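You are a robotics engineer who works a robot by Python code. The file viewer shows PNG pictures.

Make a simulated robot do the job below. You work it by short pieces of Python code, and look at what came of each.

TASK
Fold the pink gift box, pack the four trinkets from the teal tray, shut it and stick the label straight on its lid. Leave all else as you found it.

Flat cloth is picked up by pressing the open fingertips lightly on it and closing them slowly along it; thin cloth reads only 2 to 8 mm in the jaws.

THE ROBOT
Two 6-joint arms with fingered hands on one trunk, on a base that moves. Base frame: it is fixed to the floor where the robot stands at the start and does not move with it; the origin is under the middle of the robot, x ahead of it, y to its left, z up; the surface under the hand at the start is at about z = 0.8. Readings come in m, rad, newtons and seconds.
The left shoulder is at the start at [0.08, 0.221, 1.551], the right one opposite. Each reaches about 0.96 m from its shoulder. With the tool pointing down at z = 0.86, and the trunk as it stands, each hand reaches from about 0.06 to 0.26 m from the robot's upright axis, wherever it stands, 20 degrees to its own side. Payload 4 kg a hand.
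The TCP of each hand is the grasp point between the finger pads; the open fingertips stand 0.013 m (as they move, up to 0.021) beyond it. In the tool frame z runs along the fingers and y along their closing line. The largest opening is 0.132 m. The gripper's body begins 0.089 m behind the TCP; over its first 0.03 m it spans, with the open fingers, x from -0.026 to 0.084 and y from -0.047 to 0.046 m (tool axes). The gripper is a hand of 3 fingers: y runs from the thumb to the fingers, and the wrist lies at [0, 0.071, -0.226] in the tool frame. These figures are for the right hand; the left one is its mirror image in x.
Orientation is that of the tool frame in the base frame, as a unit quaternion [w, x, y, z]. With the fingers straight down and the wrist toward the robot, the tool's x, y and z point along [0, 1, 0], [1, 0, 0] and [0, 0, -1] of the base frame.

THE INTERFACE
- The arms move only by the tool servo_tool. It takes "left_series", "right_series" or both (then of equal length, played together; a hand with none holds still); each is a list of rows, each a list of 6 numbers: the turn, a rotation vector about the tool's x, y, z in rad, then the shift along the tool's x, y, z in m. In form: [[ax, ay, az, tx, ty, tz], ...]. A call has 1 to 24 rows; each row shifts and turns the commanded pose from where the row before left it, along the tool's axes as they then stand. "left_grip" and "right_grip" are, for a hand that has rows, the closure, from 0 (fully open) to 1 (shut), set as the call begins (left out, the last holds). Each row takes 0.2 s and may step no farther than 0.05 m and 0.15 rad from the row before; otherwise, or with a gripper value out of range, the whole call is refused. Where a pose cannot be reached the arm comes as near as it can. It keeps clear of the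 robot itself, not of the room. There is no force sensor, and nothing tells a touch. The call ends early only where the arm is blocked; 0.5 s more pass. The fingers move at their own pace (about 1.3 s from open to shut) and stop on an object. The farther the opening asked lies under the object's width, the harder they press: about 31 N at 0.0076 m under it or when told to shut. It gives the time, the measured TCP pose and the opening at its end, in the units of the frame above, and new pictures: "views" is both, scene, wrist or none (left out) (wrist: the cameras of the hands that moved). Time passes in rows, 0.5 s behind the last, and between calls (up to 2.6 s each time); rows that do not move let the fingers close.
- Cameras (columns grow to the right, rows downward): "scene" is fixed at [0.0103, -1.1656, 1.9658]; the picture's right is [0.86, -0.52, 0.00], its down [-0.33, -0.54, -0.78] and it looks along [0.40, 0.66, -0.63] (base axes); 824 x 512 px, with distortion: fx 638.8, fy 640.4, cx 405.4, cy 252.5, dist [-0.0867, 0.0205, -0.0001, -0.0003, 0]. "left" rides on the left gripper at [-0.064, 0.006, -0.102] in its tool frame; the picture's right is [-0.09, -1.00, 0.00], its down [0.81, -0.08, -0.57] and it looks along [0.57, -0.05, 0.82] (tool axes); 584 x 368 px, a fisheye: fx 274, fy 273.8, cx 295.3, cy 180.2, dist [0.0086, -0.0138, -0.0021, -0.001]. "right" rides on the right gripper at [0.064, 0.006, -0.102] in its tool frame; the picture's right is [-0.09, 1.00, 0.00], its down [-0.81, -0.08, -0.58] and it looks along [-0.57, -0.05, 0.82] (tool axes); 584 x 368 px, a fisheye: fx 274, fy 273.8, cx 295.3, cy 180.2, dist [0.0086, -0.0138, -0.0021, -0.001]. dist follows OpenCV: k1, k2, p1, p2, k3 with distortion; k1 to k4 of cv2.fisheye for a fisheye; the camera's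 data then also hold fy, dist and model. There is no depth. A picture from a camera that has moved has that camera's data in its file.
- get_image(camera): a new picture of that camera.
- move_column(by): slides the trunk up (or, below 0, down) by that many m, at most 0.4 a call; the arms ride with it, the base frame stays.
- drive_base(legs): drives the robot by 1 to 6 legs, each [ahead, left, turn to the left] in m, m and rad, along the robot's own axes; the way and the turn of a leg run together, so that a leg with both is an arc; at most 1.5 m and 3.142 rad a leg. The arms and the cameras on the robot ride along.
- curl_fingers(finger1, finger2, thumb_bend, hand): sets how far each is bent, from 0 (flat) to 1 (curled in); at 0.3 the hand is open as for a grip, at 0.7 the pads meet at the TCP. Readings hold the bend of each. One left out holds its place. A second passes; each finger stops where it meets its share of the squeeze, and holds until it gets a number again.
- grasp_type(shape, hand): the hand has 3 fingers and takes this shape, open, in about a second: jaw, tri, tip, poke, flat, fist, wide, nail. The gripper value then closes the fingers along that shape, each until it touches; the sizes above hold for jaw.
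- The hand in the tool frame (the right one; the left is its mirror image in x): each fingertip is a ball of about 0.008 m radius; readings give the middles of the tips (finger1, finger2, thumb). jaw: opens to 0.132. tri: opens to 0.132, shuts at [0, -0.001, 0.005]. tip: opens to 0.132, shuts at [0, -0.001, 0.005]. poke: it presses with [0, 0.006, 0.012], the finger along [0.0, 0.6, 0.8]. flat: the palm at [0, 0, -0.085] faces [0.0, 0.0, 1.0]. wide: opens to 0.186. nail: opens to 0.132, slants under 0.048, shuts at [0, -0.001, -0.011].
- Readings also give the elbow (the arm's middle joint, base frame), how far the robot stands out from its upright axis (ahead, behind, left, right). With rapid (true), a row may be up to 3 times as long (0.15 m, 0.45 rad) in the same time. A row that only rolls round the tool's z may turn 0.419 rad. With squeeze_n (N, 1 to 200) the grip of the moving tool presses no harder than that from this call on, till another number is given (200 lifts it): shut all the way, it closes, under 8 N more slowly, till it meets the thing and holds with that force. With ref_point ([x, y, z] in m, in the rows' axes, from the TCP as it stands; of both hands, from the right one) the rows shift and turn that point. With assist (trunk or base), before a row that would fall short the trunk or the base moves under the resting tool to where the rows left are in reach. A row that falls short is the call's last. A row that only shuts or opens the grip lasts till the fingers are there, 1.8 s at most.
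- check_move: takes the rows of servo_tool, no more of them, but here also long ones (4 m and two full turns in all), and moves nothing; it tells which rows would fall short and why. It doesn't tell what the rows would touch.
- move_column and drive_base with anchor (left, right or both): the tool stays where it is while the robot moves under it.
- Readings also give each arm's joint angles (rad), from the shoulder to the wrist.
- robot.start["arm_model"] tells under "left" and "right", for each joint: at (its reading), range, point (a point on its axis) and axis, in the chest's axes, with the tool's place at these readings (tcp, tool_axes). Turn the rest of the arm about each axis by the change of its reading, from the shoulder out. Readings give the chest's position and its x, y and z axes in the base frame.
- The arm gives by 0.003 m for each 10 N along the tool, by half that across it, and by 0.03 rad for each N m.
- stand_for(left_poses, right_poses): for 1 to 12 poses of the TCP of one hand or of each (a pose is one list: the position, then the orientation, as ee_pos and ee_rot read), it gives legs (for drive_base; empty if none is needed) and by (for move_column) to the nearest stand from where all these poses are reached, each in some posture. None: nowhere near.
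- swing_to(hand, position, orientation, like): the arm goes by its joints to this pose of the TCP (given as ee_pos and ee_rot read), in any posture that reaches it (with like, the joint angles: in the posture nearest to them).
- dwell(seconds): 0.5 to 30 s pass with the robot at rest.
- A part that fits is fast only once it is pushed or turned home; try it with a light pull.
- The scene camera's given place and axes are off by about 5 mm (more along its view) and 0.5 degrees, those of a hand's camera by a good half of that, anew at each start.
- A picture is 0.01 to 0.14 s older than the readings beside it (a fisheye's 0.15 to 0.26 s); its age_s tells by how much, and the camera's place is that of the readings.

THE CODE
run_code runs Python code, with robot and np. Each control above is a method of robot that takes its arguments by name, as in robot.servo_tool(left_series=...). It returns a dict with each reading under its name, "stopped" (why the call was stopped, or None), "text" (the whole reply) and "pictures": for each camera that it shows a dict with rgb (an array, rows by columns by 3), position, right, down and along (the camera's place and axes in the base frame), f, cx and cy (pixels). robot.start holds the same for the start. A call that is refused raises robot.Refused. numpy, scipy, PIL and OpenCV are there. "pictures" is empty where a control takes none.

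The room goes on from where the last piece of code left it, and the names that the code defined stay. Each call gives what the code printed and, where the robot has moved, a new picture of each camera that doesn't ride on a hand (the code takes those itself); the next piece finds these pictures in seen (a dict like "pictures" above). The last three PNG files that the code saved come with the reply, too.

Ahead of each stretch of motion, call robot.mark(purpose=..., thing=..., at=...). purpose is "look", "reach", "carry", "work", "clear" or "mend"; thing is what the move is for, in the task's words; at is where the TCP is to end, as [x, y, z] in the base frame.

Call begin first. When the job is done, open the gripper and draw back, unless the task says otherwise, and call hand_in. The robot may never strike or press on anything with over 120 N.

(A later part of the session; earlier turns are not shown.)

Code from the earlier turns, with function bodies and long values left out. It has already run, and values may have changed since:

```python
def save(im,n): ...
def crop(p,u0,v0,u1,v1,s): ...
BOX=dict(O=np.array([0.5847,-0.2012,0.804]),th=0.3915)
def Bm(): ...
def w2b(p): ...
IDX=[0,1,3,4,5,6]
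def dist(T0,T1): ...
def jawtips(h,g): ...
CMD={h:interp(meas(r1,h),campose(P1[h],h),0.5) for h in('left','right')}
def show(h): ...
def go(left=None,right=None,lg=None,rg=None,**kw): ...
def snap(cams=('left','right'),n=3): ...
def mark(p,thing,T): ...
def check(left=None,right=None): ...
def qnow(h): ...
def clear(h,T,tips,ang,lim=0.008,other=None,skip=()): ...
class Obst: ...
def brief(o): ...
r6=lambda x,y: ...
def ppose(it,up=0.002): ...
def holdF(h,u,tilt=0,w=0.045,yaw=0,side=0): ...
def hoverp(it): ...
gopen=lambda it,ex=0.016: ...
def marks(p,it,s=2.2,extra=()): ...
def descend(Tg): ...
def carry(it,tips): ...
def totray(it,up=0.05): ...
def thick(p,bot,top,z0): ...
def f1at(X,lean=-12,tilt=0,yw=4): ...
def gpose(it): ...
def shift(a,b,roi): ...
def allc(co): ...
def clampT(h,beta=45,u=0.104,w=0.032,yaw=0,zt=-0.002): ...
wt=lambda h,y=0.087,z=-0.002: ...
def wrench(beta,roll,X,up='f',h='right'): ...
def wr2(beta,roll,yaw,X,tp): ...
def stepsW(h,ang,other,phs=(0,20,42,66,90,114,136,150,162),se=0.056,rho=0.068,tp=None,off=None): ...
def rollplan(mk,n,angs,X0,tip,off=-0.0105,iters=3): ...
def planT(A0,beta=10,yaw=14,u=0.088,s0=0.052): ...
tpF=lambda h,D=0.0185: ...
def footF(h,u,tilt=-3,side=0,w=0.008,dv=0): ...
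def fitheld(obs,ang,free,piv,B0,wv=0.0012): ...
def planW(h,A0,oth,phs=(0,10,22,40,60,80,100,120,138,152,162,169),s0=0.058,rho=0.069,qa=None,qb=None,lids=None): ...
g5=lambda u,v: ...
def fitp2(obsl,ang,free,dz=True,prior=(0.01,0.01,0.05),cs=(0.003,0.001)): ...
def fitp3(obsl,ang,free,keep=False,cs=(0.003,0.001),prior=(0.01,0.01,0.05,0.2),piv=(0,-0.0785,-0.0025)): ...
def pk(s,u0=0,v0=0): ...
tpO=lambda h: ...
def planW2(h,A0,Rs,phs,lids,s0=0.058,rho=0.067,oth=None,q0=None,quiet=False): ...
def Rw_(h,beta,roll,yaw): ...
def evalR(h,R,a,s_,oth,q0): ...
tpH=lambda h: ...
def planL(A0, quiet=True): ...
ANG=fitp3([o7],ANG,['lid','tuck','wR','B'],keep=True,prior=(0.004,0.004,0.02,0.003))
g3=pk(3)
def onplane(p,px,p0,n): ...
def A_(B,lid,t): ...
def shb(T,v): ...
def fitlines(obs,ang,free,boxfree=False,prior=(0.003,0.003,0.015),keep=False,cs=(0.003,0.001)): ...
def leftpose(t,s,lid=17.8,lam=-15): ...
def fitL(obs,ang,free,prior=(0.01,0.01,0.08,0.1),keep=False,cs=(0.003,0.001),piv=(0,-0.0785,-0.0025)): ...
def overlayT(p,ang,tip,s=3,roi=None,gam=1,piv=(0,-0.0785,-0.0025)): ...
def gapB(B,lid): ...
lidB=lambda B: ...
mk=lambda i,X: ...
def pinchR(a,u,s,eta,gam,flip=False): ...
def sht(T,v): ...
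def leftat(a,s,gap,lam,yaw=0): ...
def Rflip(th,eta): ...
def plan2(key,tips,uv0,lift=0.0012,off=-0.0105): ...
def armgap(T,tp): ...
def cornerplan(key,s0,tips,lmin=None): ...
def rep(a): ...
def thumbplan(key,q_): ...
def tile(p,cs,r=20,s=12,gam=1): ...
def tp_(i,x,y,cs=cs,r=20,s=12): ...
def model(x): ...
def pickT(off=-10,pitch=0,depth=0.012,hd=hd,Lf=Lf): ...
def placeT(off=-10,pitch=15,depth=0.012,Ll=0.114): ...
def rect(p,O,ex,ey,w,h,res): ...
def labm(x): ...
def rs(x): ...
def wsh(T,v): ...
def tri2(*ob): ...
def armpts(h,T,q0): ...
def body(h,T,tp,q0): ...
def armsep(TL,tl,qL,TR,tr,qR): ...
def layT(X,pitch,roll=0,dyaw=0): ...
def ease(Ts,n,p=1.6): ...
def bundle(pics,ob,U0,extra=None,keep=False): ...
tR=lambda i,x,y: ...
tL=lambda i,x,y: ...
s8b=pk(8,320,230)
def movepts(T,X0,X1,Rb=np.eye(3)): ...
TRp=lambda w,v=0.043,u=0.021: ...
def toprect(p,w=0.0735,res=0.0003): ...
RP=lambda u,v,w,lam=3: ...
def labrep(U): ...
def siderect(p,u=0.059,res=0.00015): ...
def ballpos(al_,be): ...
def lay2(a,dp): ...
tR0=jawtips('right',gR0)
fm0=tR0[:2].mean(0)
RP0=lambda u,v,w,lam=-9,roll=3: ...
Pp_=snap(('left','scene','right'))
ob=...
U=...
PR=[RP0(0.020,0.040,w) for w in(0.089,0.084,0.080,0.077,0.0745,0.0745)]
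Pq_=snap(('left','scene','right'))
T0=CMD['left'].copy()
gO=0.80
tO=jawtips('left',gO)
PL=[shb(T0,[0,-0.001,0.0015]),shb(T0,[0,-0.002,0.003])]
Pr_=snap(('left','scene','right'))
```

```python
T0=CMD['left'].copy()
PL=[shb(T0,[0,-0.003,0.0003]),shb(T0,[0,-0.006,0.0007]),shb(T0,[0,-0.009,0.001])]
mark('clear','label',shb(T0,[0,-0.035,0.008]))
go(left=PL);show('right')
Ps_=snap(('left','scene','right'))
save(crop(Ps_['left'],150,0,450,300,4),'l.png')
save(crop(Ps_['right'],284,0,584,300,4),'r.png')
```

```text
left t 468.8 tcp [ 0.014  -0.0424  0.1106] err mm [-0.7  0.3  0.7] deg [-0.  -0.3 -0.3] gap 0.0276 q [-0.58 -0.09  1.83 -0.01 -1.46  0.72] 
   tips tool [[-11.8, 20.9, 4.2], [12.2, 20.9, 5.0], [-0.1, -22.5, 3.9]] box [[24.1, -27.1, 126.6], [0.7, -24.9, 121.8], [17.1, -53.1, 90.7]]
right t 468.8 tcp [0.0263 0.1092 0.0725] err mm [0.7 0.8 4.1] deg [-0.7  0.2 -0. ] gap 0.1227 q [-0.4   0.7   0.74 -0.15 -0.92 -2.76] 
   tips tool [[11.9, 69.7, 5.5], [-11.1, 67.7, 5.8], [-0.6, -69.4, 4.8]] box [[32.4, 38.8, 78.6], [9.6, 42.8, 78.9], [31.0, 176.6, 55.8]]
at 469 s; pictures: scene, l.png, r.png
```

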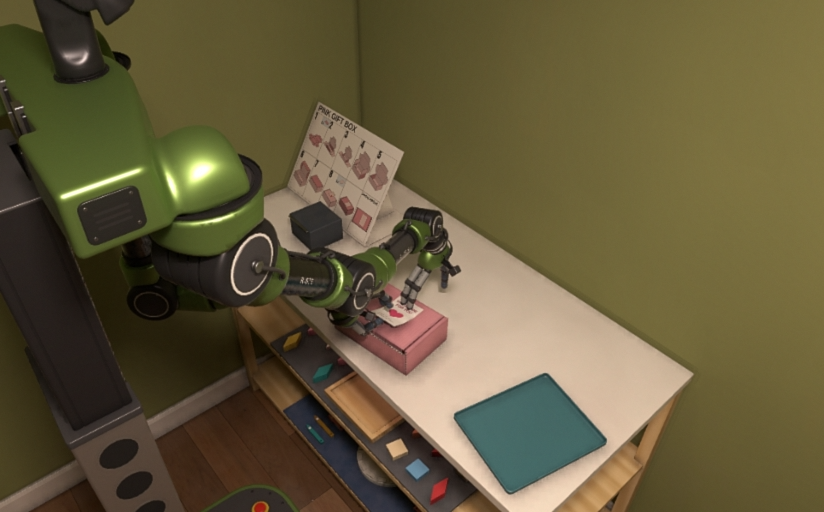

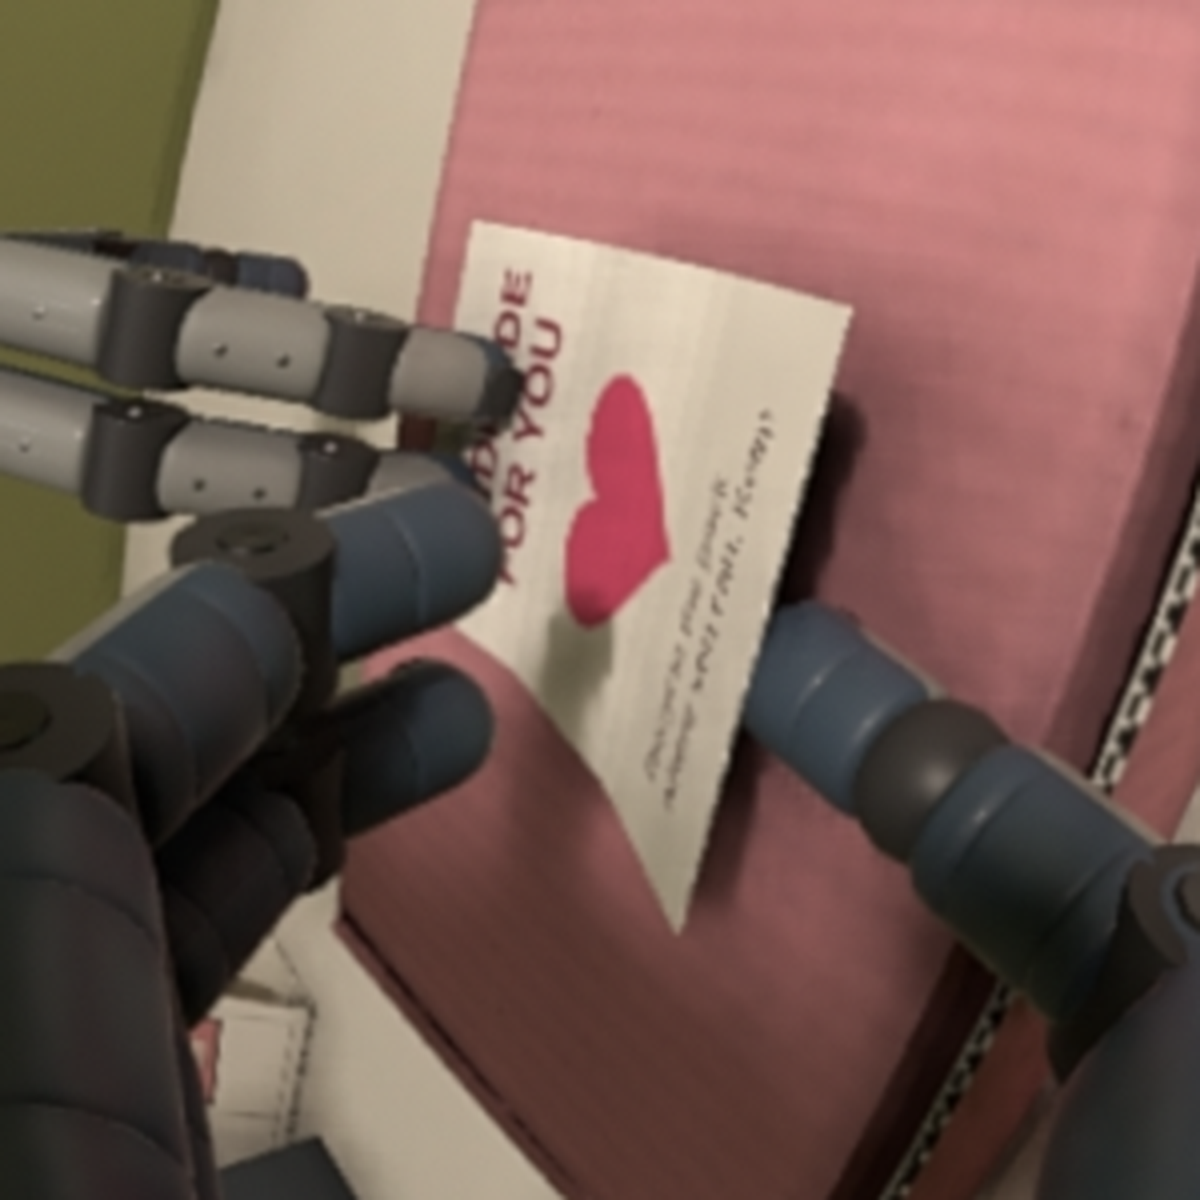

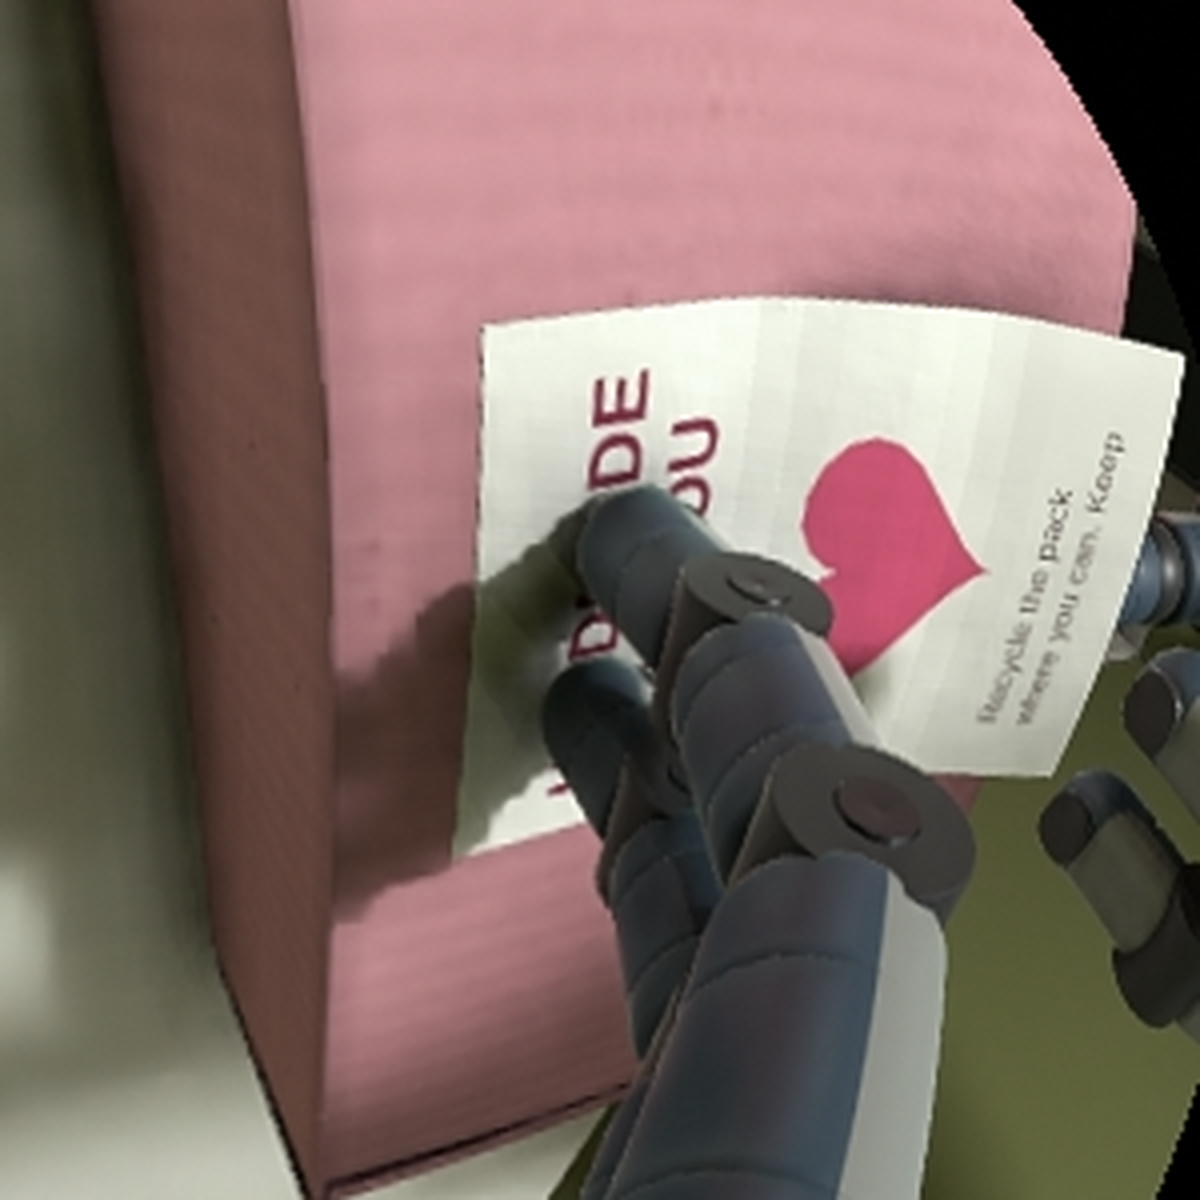

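```python
T0=CMD['left'].copy()
Ta=shb(T0,[0,-0.020,0.003]);Tb=shb(T0,[-0.012,-0.032,0.014]);Tc=shb(T0,[-0.07,-0.030,0.045])
Te=layT([-0.17,-0.050,0.175],40,0,-8)
PL=[shb(T0,[0,-0.006,0.001]),shb(T0,[0,-0.013,0.002]),Ta,shb(T0,[-0.003,-0.027,0.006])]+ease([shb(T0,[-0.003,-0.027,0.006]),Tb,Tc,Te],8)
qL=qnow('left')[IDX]
for T in PL:
    s_=armsep(T,tO,qL,CMD['right'],tR0,qnow('right')[IDX]);qL=s_[3];print(w2b(T[:3,3]).round(3),brief(clear('left',T,tO,ANG,0.02)),s_[:3],qL.round(2))
print(brief(clear('left',Te,jawtips('left',0),ANG,0.05)))
check(left=PL)
```

```text
[ 0.015 -0.049  0.111] F:th_2=11@None lid:th_2=6@None tuck:th_2=7@None (13, 'fore', 'fore') [-0.59 -0.1   1.85 -0.01 -1.46  0.73]
[ 0.015 -0.056  0.112] F:th_2=11@None lid:th_2=7@None tuck:th_2=7@None (13, 'fore', 'fore') [-0.6  -0.11  1.86 -0.02 -1.46  0.74]
[ 0.015 -0.063  0.113] F:th_2=11@None lid:th_tip=8@None tuck:th_tip=8@None (13, 'fore', 'fore') [-0.62 -0.13  1.88 -0.02 -1.47  0.76]
[ 0.012 -0.07   0.116] F:th_2=14@None lid:th_tip=12@None tuck:th_tip=12@None (15, 'fore', 'fore') [-0.63 -0.14  1.9  -0.02 -1.47  0.77]
[ 0.001 -0.075  0.125] clear (22, 'fore', 'fore') [-0.62 -0.17  1.96 -0.02 -1.5   0.75]
[-0.018 -0.076  0.138] clear (37, 'fore', 'fore') [-0.57 -0.21  2.03 -0.01 -1.53  0.71]
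[-0.044 -0.074  0.151] clear (59, 'fore', 'fore') [-0.5  -0.24  2.1   0.01 -1.56  0.64]
[-0.074 -0.07   0.161] clear (84, 'cam', 'fore') [-0.39 -0.28  2.16  0.05 -1.6   0.5 ]
[-0.105 -0.066  0.169] clear (104, 'cam', 'fore') [-0.26 -0.3   2.2   0.08 -1.66  0.32]
[-0.132 -0.061  0.175] clear (126, 'cam', 'fore') [-0.14 -0.3   2.23  0.11 -1.71  0.15]
[-0.155 -0.056  0.178] clear (147, 'cam', 'fore') [-0.04 -0.29  2.23  0.13 -1.75  0.02]
[-0.171 -0.052  0.179] clear (163, 'cam', 'fore') [ 0.03 -0.28  2.23  0.14 -1.77 -0.08]
clear
every row is in reach
left fingertips at the last pose, as now bent (base frame): [[0.49, -0.052, 1.0], [0.489, -0.029, 0.997], [0.461, -0.045, 0.965]]
at 469 s; pictures: scene
```

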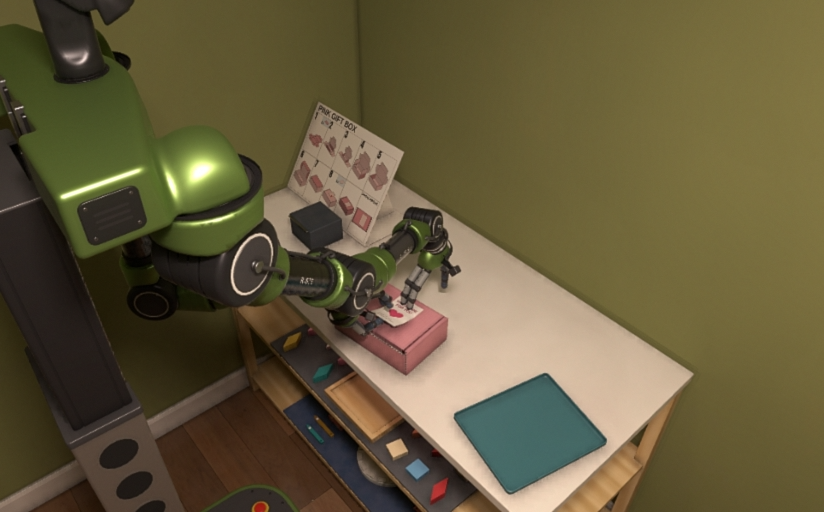

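```python
mark('clear','label',Te)
go(left=PL[:6]);PLrest=PL[6:]
Pt_=snap(('left','scene','right'))
save(crop(Pt_['left'],0,0,584,368,3),'l.png')
save(crop(Pt_['right'],284,0,584,300,4),'r.png')
save(crop(Pt_['scene'],320,230,470,380,8),'s.png')
```

```text
left t 470.6 tcp [-0.019  -0.076   0.1394] err mm [-0.9  0.3  1.5] deg [-0.1 -0.5 -0.3] gap 0.0276 q [-0.57 -0.21  2.03 -0.01 -1.53  0.71] 
   tips tool [[-11.8, 20.9, 4.2], [12.2, 20.9, 5.0], [-0.1, -22.5, 3.9]] box [[-9.0, -60.7, 155.4], [-32.4, -58.5, 150.6], [-15.9, -86.8, 119.5]]
at 471 s; pictures: scene, l.png, r.png, s.png
```

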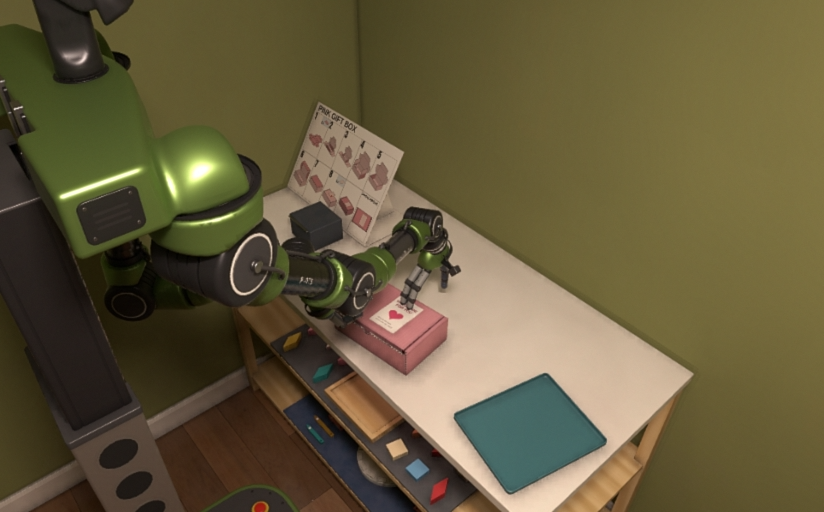

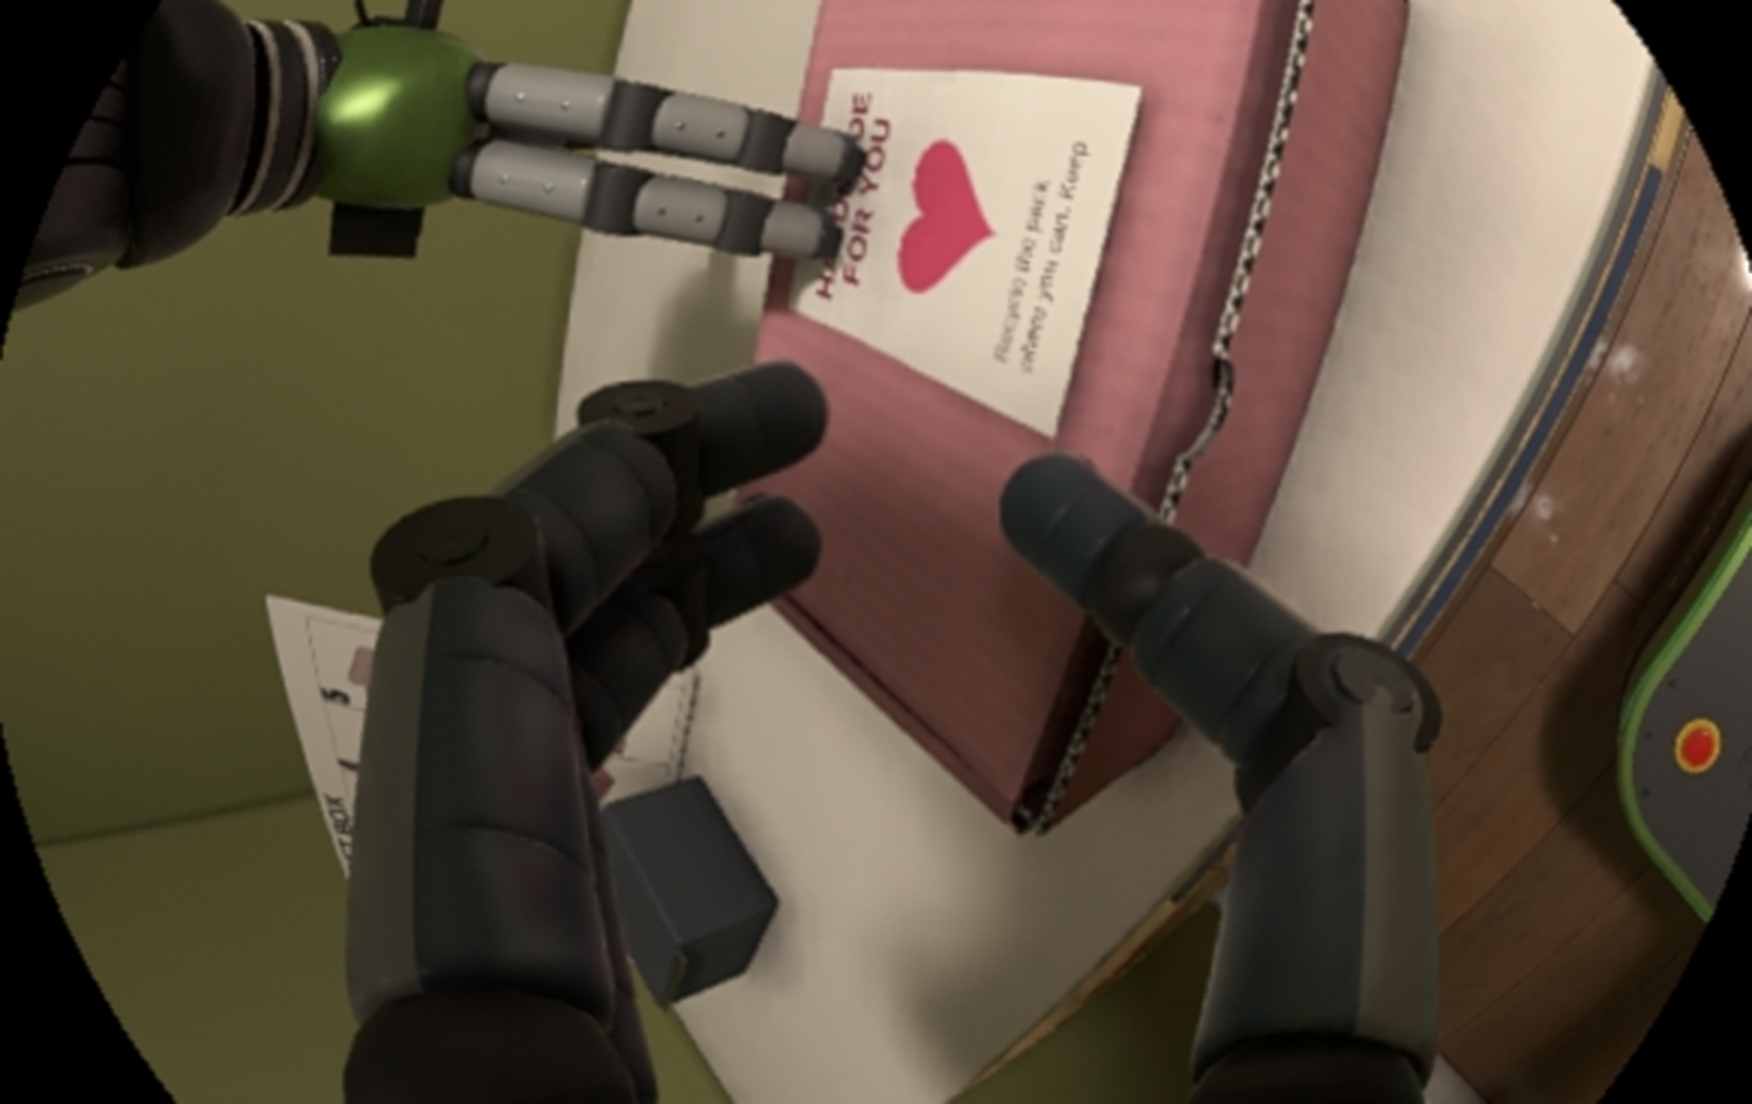

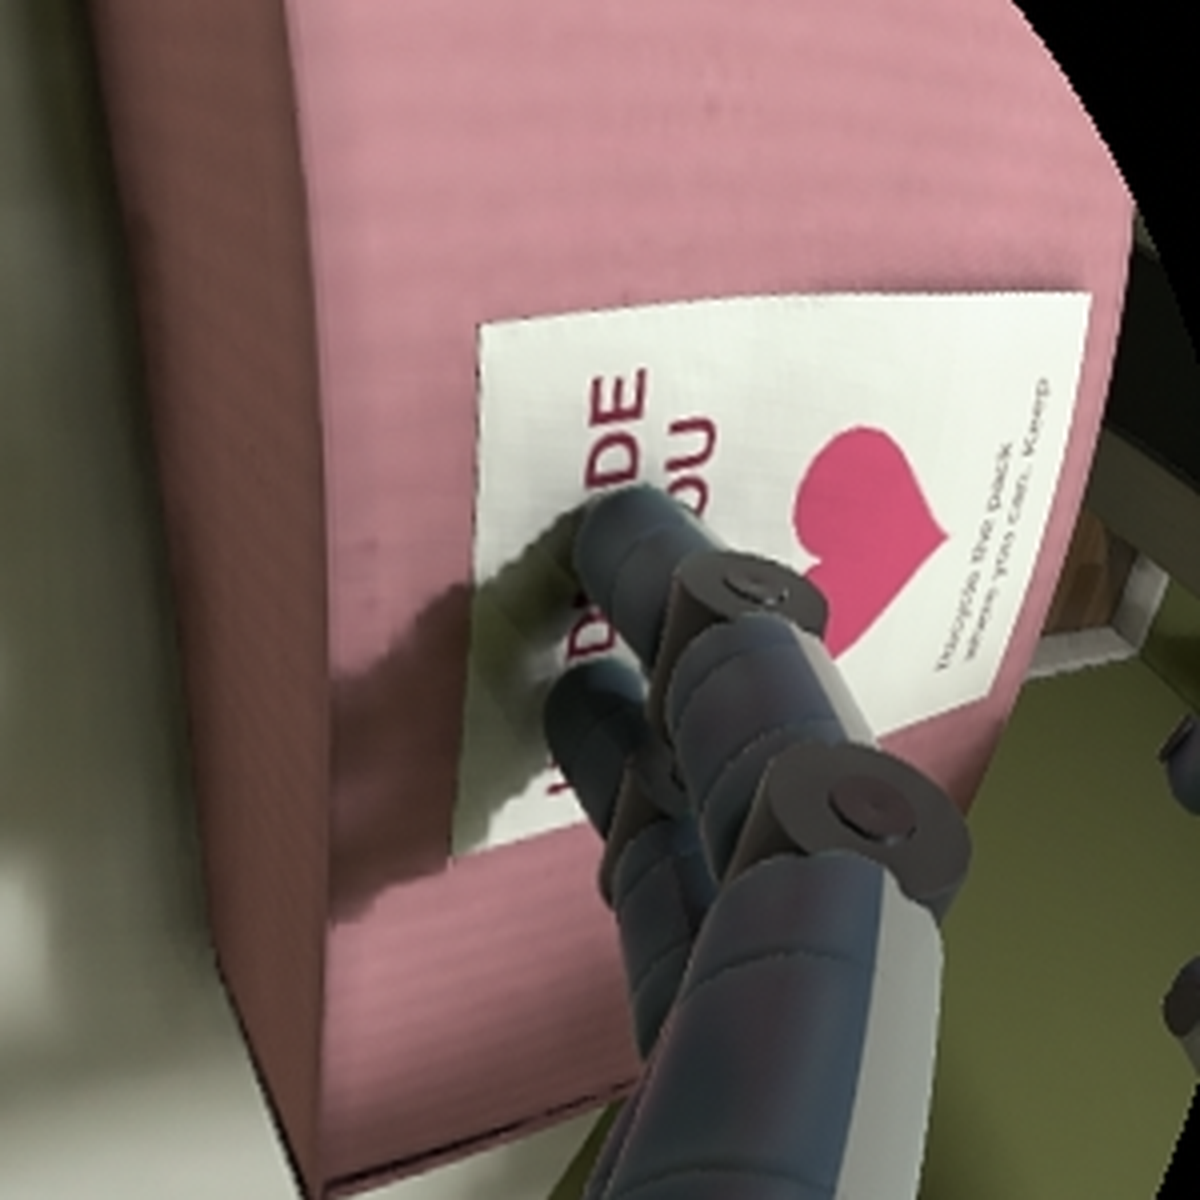

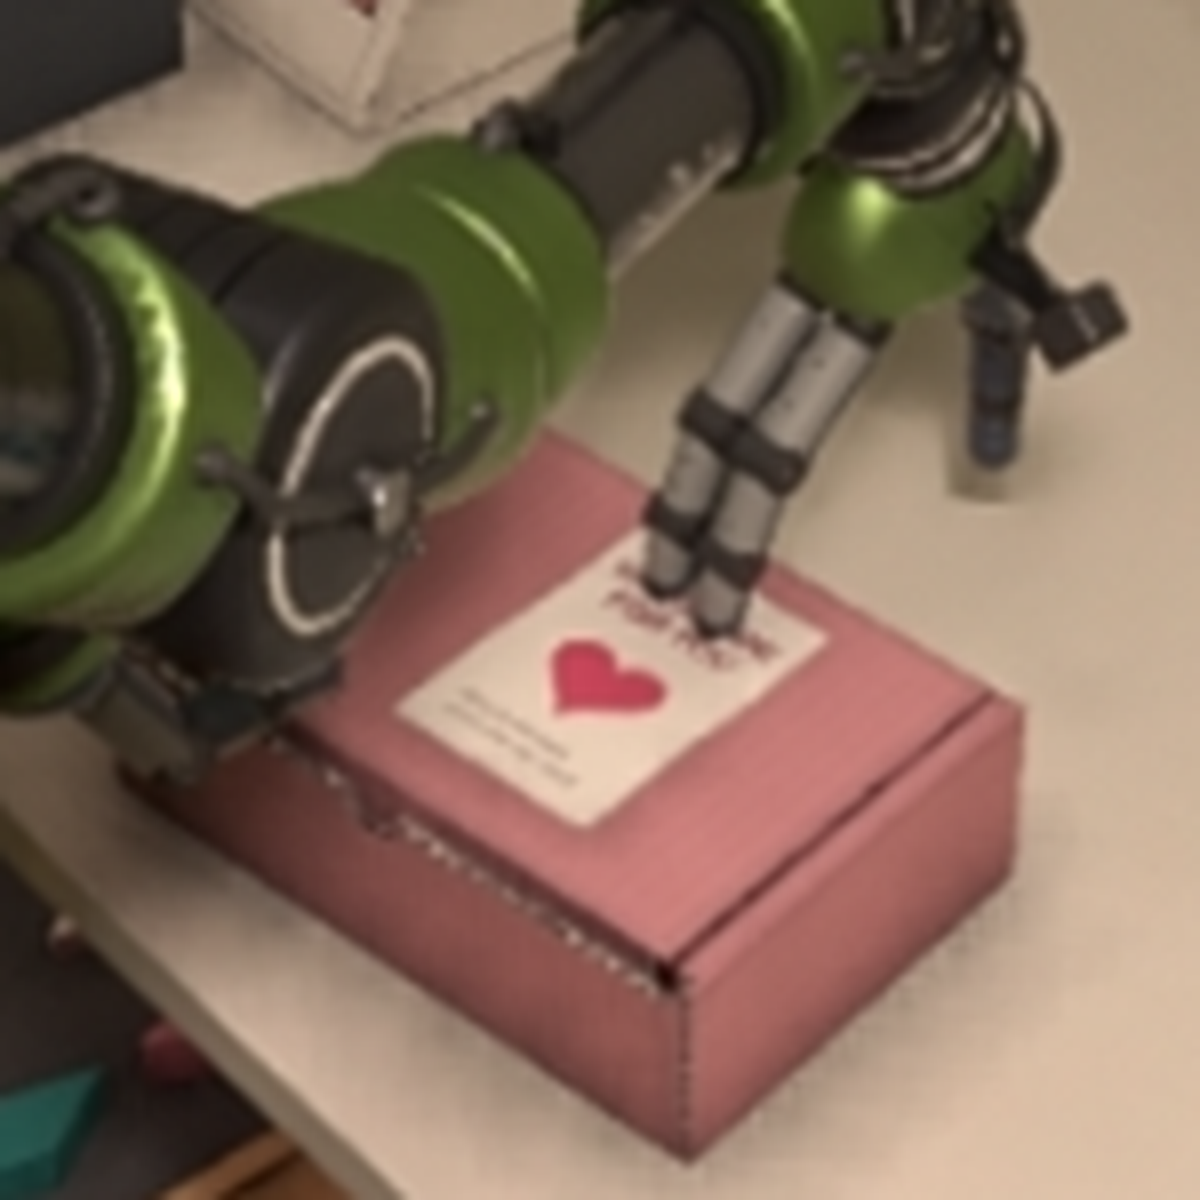

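```python
wc=lambda v:0.0815+0.02*(0.04-v)
spots=[(0.036,0.042,-9),(0.004,0.042,-8),(0.004,0.0,-3),(0.036,0.0,-3),(0.036,-0.041,3.5),(0.004,-0.041,3.5)]
prev=(0.020,0.040,-9);PR=[];cut=[]
for k,(u,v,lam) in enumerate(spots):
    pu,pv,pl=prev;r0=3 if k==0 else 0
    PR+=[RP0(pu,pv,wc(pv)+0.003,pl,r0),RP0((pu+u)/2,(pv+v)/2,wc((pv+v)/2)+0.010,(pl+lam)/2,r0/2),RP0(u,v,wc(v)+0.007,lam,0),RP0(u,v,wc(v)-0.001,lam,0)]+[RP0(u,v,wc(v)-0.0065,lam,0)]*3
    prev=(u,v,lam);cut.append(len(PR))
PLf=PLrest+[PLrest[-1]]*(len(PR)-len(PLrest))
qL=qnow('left')[IDX];qR=qnow('right')[IDX];prevT=CMD['right']
for i,(A_l,A_r) in enumerate(zip(PLf,PR)):
    tl=jawtips('left',max(0,0.8-(0.53+0.2*i)/1.3));s_=armsep(A_l,tl,qL,A_r,tR0,qR);qL,qR=s_[3],s_[4];dd,da=dist(prevT,A_r);prevT=A_r
    c_={k:v for k,v in clear('right',A_r,tR0,ANG,0.015).items() if 'th' in k}
    if i<7 or i%7 in(1,4): print(i,round(dd,3),round(da,3),s_[:3],qR.round(2),brief(clear('left',A_l,tl,ANG,0.03)),'|',brief(c_))
check(left=PLf[:21],right=PR[:21])
```

```text
0 0.01 0.0 (59, 'fore', 'fore') [-0.4   0.69  0.78 -0.15 -0.96 -2.77] clear | clear
1 0.011 0.026 (87, 'cam', 'fore') [-0.4   0.68  0.81 -0.17 -0.99 -2.78] clear | clear
2 0.009 0.026 (108, 'cam', 'fore') [-0.4   0.69  0.8  -0.19 -0.98 -2.78] clear | clear
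3 0.008 0.0 (122, 'f1_tip', 'fore') [-0.4   0.7   0.76 -0.2  -0.95 -2.77] clear | clear
4 0.005 0.0 (135, 'f1_tip', 'fore') [-0.4   0.7   0.73 -0.2  -0.93 -2.76] clear | clear
5 0.0 0.0 (147, 'f1_tip', 'fore') [-0.4   0.7   0.73 -0.2  -0.93 -2.76] clear | clear
6 0.0 0.0 (147, 'f1_tip', 'fore') [-0.4   0.7   0.73 -0.2  -0.93 -2.76] clear | clear
8 0.018 0.009 (139, 'f1_tip', 'fore') [-0.42  0.69  0.8  -0.21 -0.99 -2.74] clear | clear
11 0.005 0.0 (119, 'f1_tip', 'fore') [-0.45  0.72  0.7  -0.24 -0.91 -2.69] clear | clear
15 0.023 0.044 (116, 'f1_tip', 'fore') [-0.46  0.58  1.   -0.24 -1.04 -2.71] clear | clear
18 0.006 0.0 (104, 'f1_tip', 'fore') [-0.48  0.48  1.13 -0.27 -1.02 -2.68] clear | clear
22 0.017 0.0 (126, 'f1_2', 'fore') [-0.45  0.46  1.2  -0.24 -1.07 -2.73] clear | clear
25 0.006 0.0 (134, 'f1_tip', 'fore') [-0.42  0.45  1.17 -0.23 -1.02 -2.75] clear | clear
29 0.024 0.057 (131, 'cam', 'fore') [-0.44  0.35  1.37 -0.25 -1.07 -2.75] clear | clear
32 0.005 0.0 (116, 'cam', 'fore') [-0.46  0.26  1.46 -0.28 -1.02 -2.71] clear | clear
36 0.017 0.0 (107, 'cam', 'fore') [-0.49  0.27  1.49 -0.3  -1.07 -2.69] clear | clear
39 0.005 0.0 (89, 'cam', 'fore') [-0.52  0.28  1.42 -0.33 -1.03 -2.64] clear | clear
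every row is in reach
left fingertips at the last pose, as now bent (base frame): [[0.49, -0.052, 1.0], [0.489, -0.029, 0.997], [0.461, -0.045, 0.965]]
right fingertips at the last pose, as now bent (base frame): [[0.579, -0.205, 0.883], [0.574, -0.181, 0.883], [0.712, -0.161, 0.875]]
at 471 s; pictures: scene
```

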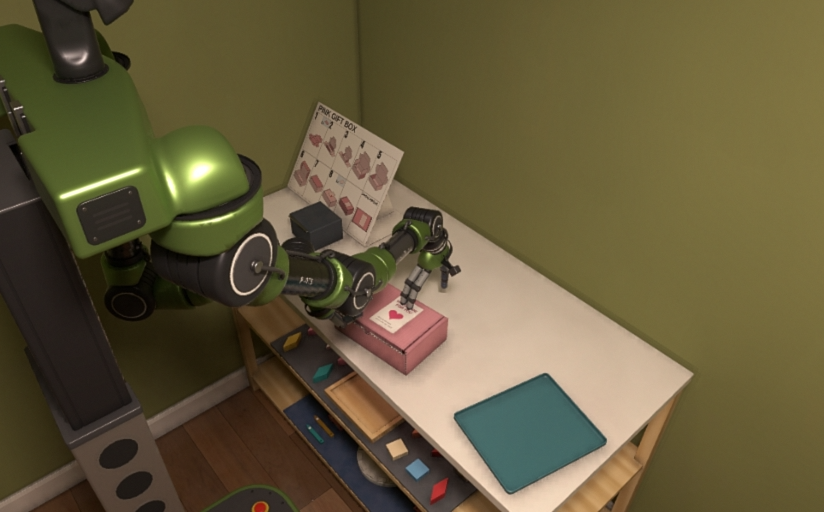

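```python
def Rb(T,f): 
    p=T[:3,3]+T[:3,:3]@f
    return Bm().T@(p-BOX['O'])
for i,T in enumerate([CMD['right']]+PR):
    print(i,np.round(Rb(T,fm0),4))
P=snap(('left','right','scene'))
import PIL.Image as I_
```

```text
0 [0.02   0.04   0.0745]
1 [0.02   0.04   0.0845]
2 [0.028  0.041  0.0915]
3 [0.036  0.042  0.0885]
4 [0.036  0.042  0.0805]
5 [0.036 0.042 0.075]
6 [0.036 0.042 0.075]
7 [0.036 0.042 0.075]
8 [0.036  0.042  0.0845]
9 [0.02   0.042  0.0915]
10 [0.004  0.042  0.0885]
11 [0.004  0.042  0.0805]
12 [0.004 0.042 0.075]
13 [0.004 0.042 0.075]
14 [0.004 0.042 0.075]
15 [0.004  0.042  0.0845]
16 [0.004  0.021  0.0919]
17 [ 0.004  -0.      0.0893]
18 [ 0.004  -0.      0.0813]
19 [ 0.004  -0.      0.0758]
20 [ 0.004  -0.      0.0758]
21 [ 0.004  -0.      0.0758]
22 [ 0.004  -0.      0.0853]
23 [ 0.02   -0.      0.0923]
24 [0.036  0.     0.0893]
25 [0.036  0.     0.0813]
26 [0.036  0.     0.0758]
27 [0.036  0.     0.0758]
28 [0.036  0.     0.0758]
29 [0.036  0.     0.0853]
30 [ 0.036  -0.0205  0.0927]
31 [ 0.036  -0.041   0.0901]
32 [ 0.036  -0.041   0.0821]
33 [ 0.036  -0.041   0.0766]
34 [ 0.036  -0.041   0.0766]
35 [ 0.036  -0.041   0.0766]
36 [ 0.036  -0.041   0.0861]
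37 [ 0.02   -0.041   0.0931]
38 [ 0.004  -0.041   0.0901]
39 [ 0.004  -0.041   0.0821]
40 [ 0.004  -0.041   0.0766]
41 [ 0.004  -0.041   0.0766]
42 [ 0.004  -0.041   0.0766]
at 471 s; pictures: none, as the robot has not moved
```

```python
mark('work','label',PR[-1])
r=go(left=PLf[:21],right=PR[:21],lg=0.0)
print(r['stopped'])
P=snap(('left','right','scene'))
save(np.hstack([crop(P['left'],0,0,584,368,1.5),crop(P['right'],0,0,584,368,1.5)]),'a.png')
save(crop(P['scene'],320,230,470,380,7),'b.png')
```

```text
left t 476.2 tcp [-0.1709 -0.0503  0.1793] err mm [0.  1.7 0.6] deg [ 0.  -0.1 -0.2] gap 0.1315 q [ 0.03 -0.28  2.23  0.14 -1.78 -0.08] 
   tips tool [[-12.6, 73.9, 4.7], [12.1, 74.4, 5.5], [1.0, -74.6, 3.7]] box [[-150.8, -3.3, 234.4], [-174.2, 4.3, 231.5], [-177.7, -94.8, 119.7]]
right t 476.2 tcp [0.0103 0.0703 0.083 ] err mm [0.3 1.7 5.8] deg [-0.7  0.3  0.1] gap 0.1232 q [-0.48  0.48  1.13 -0.26 -1.02 -2.69] 
   tips tool [[11.9, 69.7, 5.5], [-12.2, 69.4, 4.4], [-0.6, -69.4, 4.8]] box [[16.1, -0.4, 82.0], [-7.9, 2.1, 83.1], [15.6, 139.1, 73.8]]
None
at 476 s; pictures: scene, a.png, b.png
```

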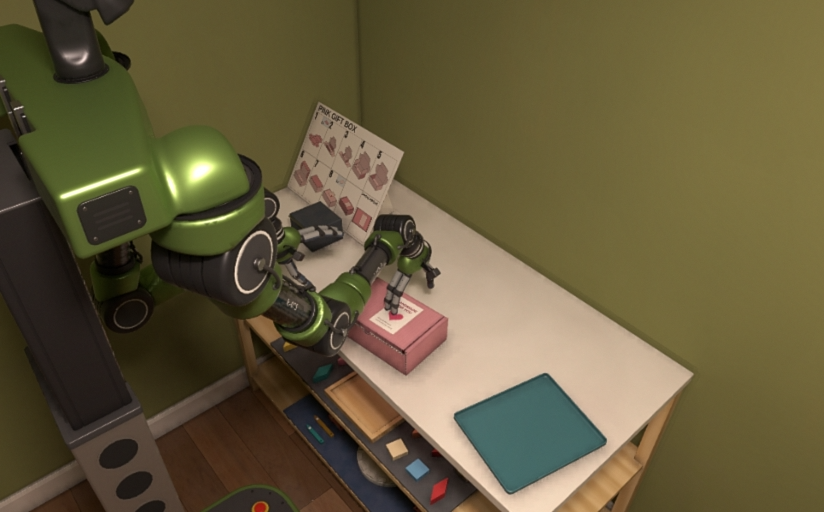

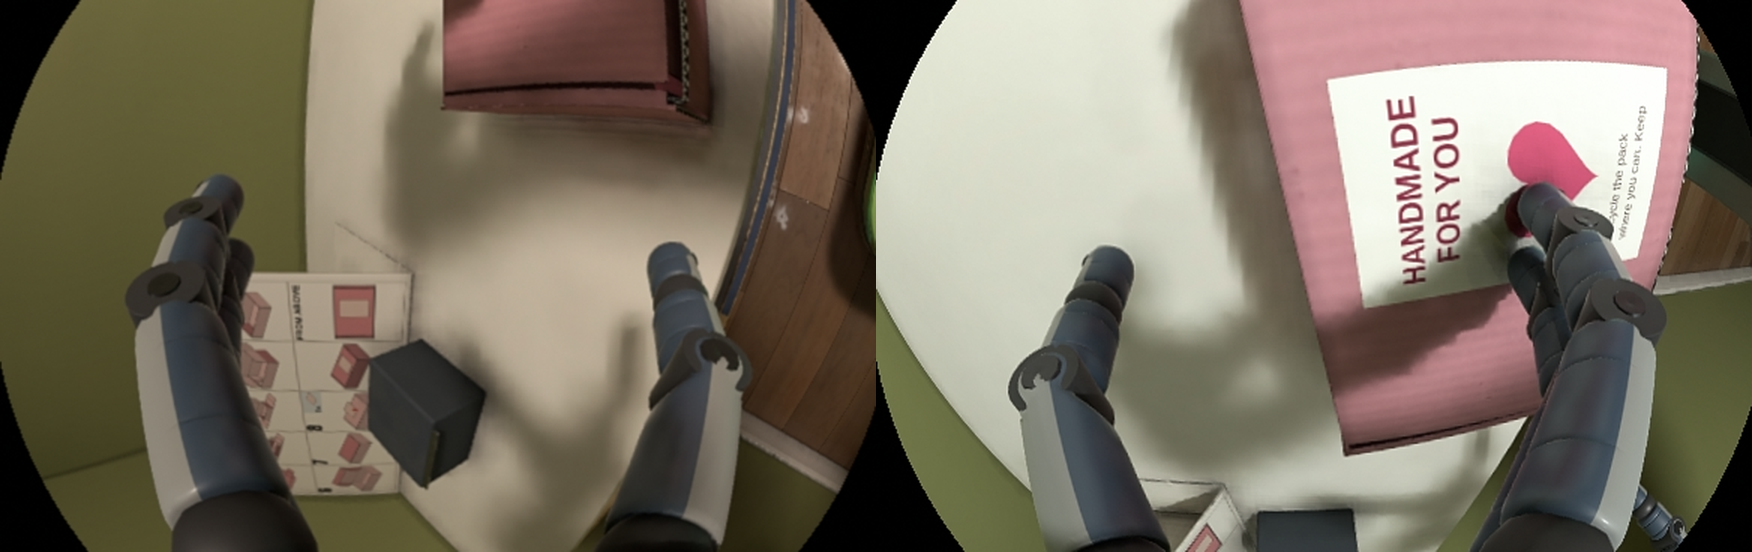

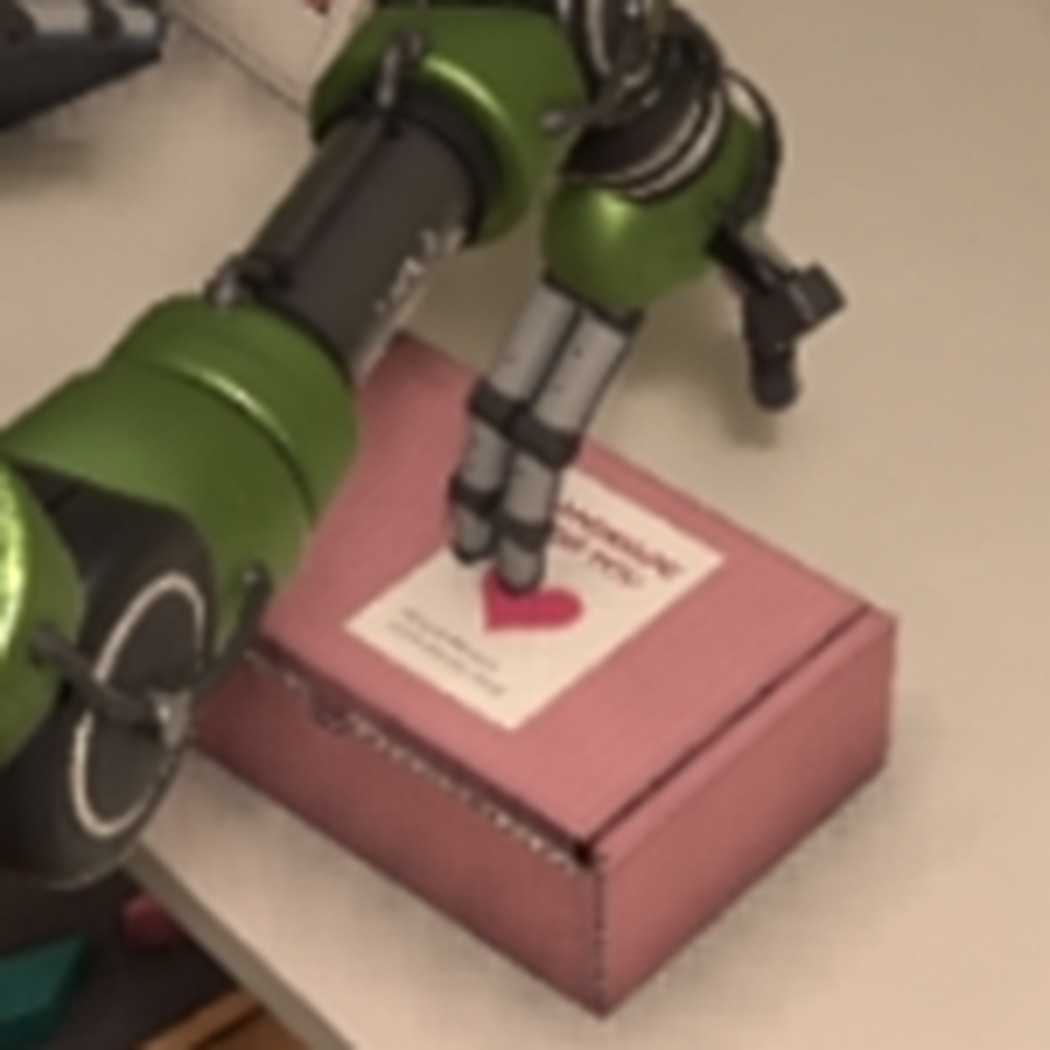

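```python
check(right=PR[21:])
r=go(right=PR[21:])
print(r['stopped'])
P=snap(('left','right','scene'))
save(np.hstack([crop(P['left'],0,0,584,368,1.5),crop(P['right'],0,0,584,368,1.5)]),'a.png')
save(crop(P['scene'],320,230,470,380,7),'b.png')
```

```text
every row is in reach
right fingertips at the last pose, as now bent (base frame): [[0.54, -0.217, 0.883], [0.535, -0.194, 0.883], [0.673, -0.174, 0.892]]
right t 480.5 tcp [0.0091 0.0294 0.0912] err mm [-0.9  2.4  5.4] deg [-0.5  0.   0.2] gap 0.1226 q [-0.52  0.28  1.42 -0.33 -1.02 -2.65] 
   tips tool [[12.0, 70.5, 4.2], [-12.2, 69.4, 4.4], [-0.6, -69.4, 4.8]] box [[15.2, -41.5, 83.3], [-8.8, -38.4, 83.3], [14.3, 98.8, 90.0]]
None
at 481 s; pictures: scene, a.png, b.png
```

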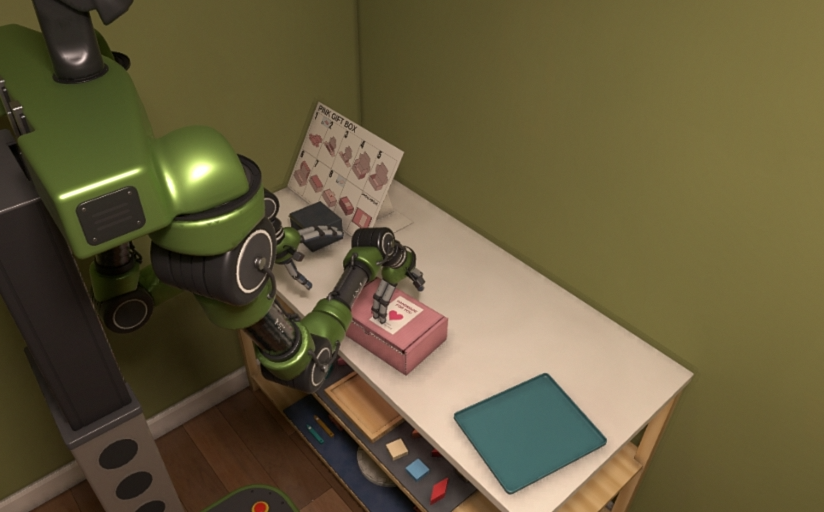

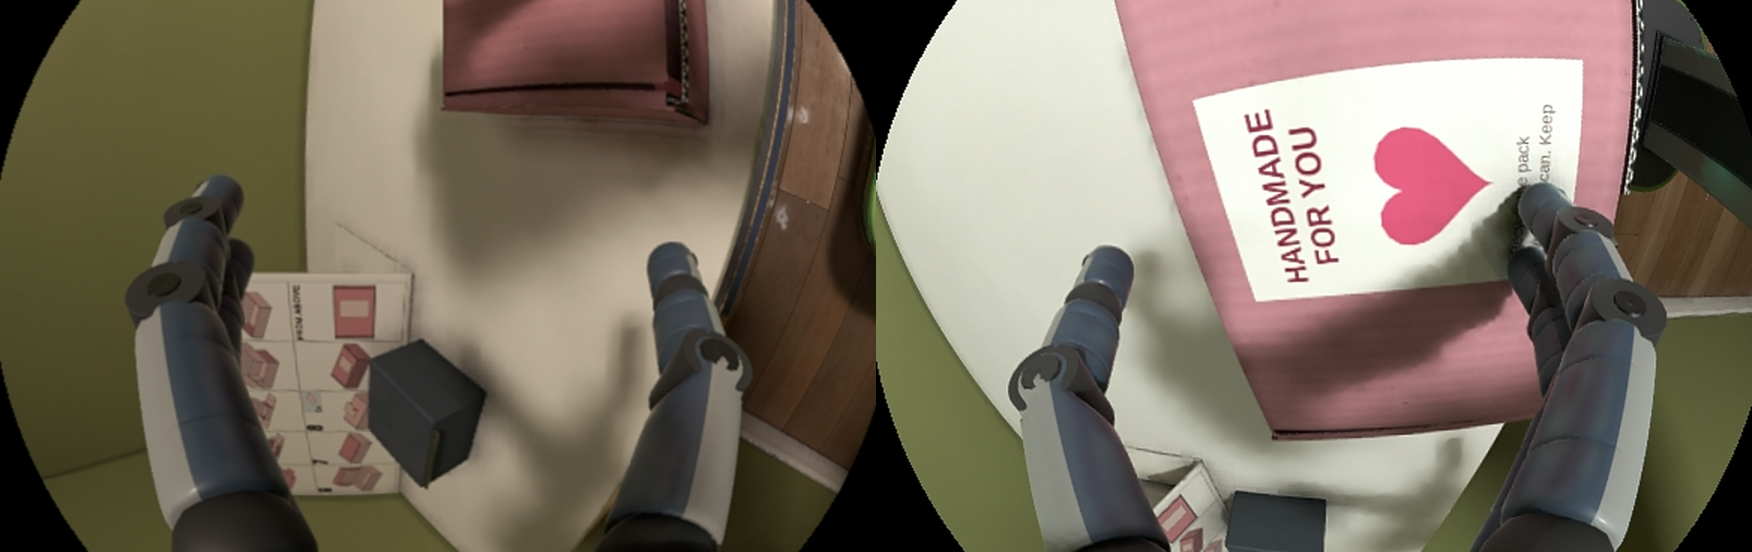

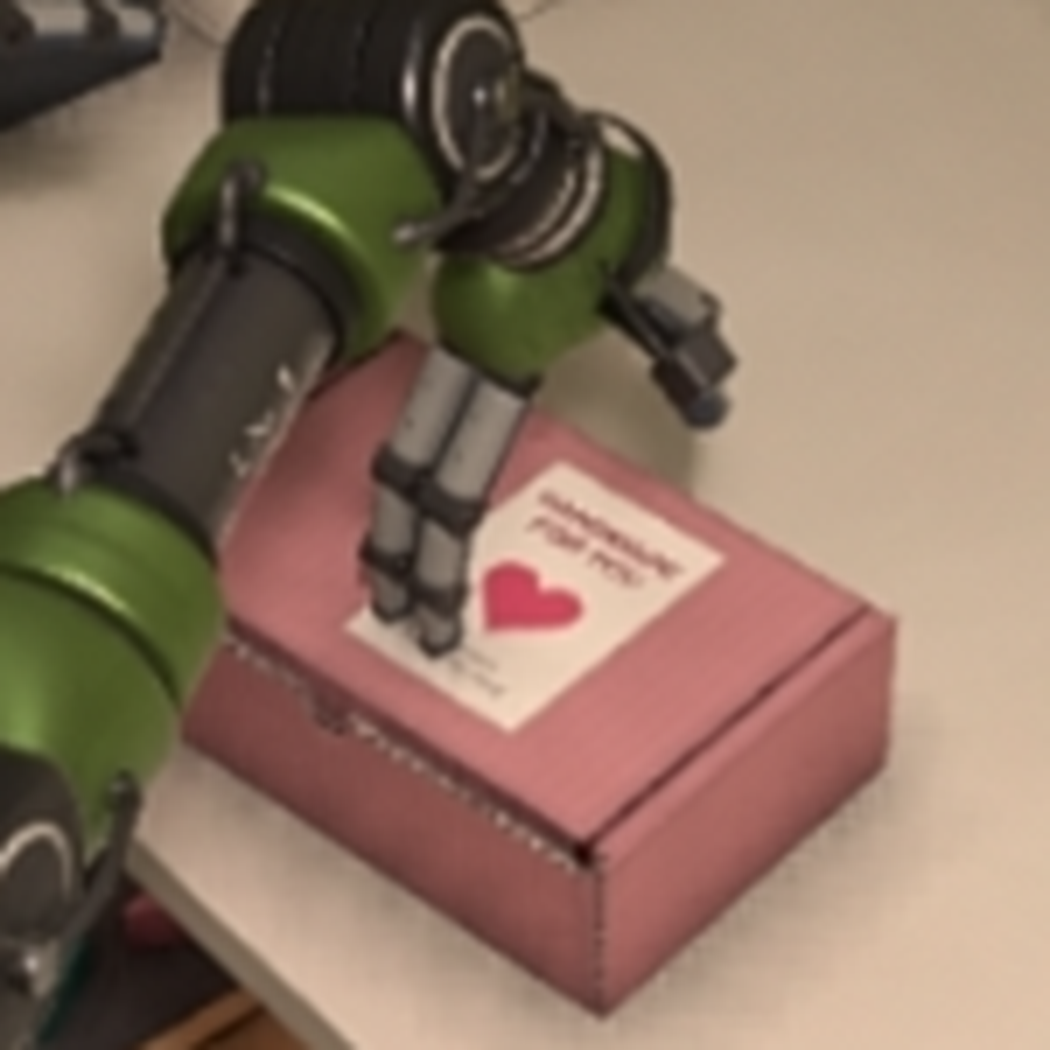

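```python
a=toprect(P['right'],w=0.074); b2=toprect(P['scene'],w=0.074)
print(a.shape,b2.shape)
save(np.hstack([a,b2]),'a.png')
save(crop(P['right'],140,0,584,320,4),'b.png')
save(crop(P['left'],270,0,500,110,7),'c.png')
```

```text
(667, 901, 3) (667, 901, 3)
at 481 s; pictures: a.png, b.png, c.png
```

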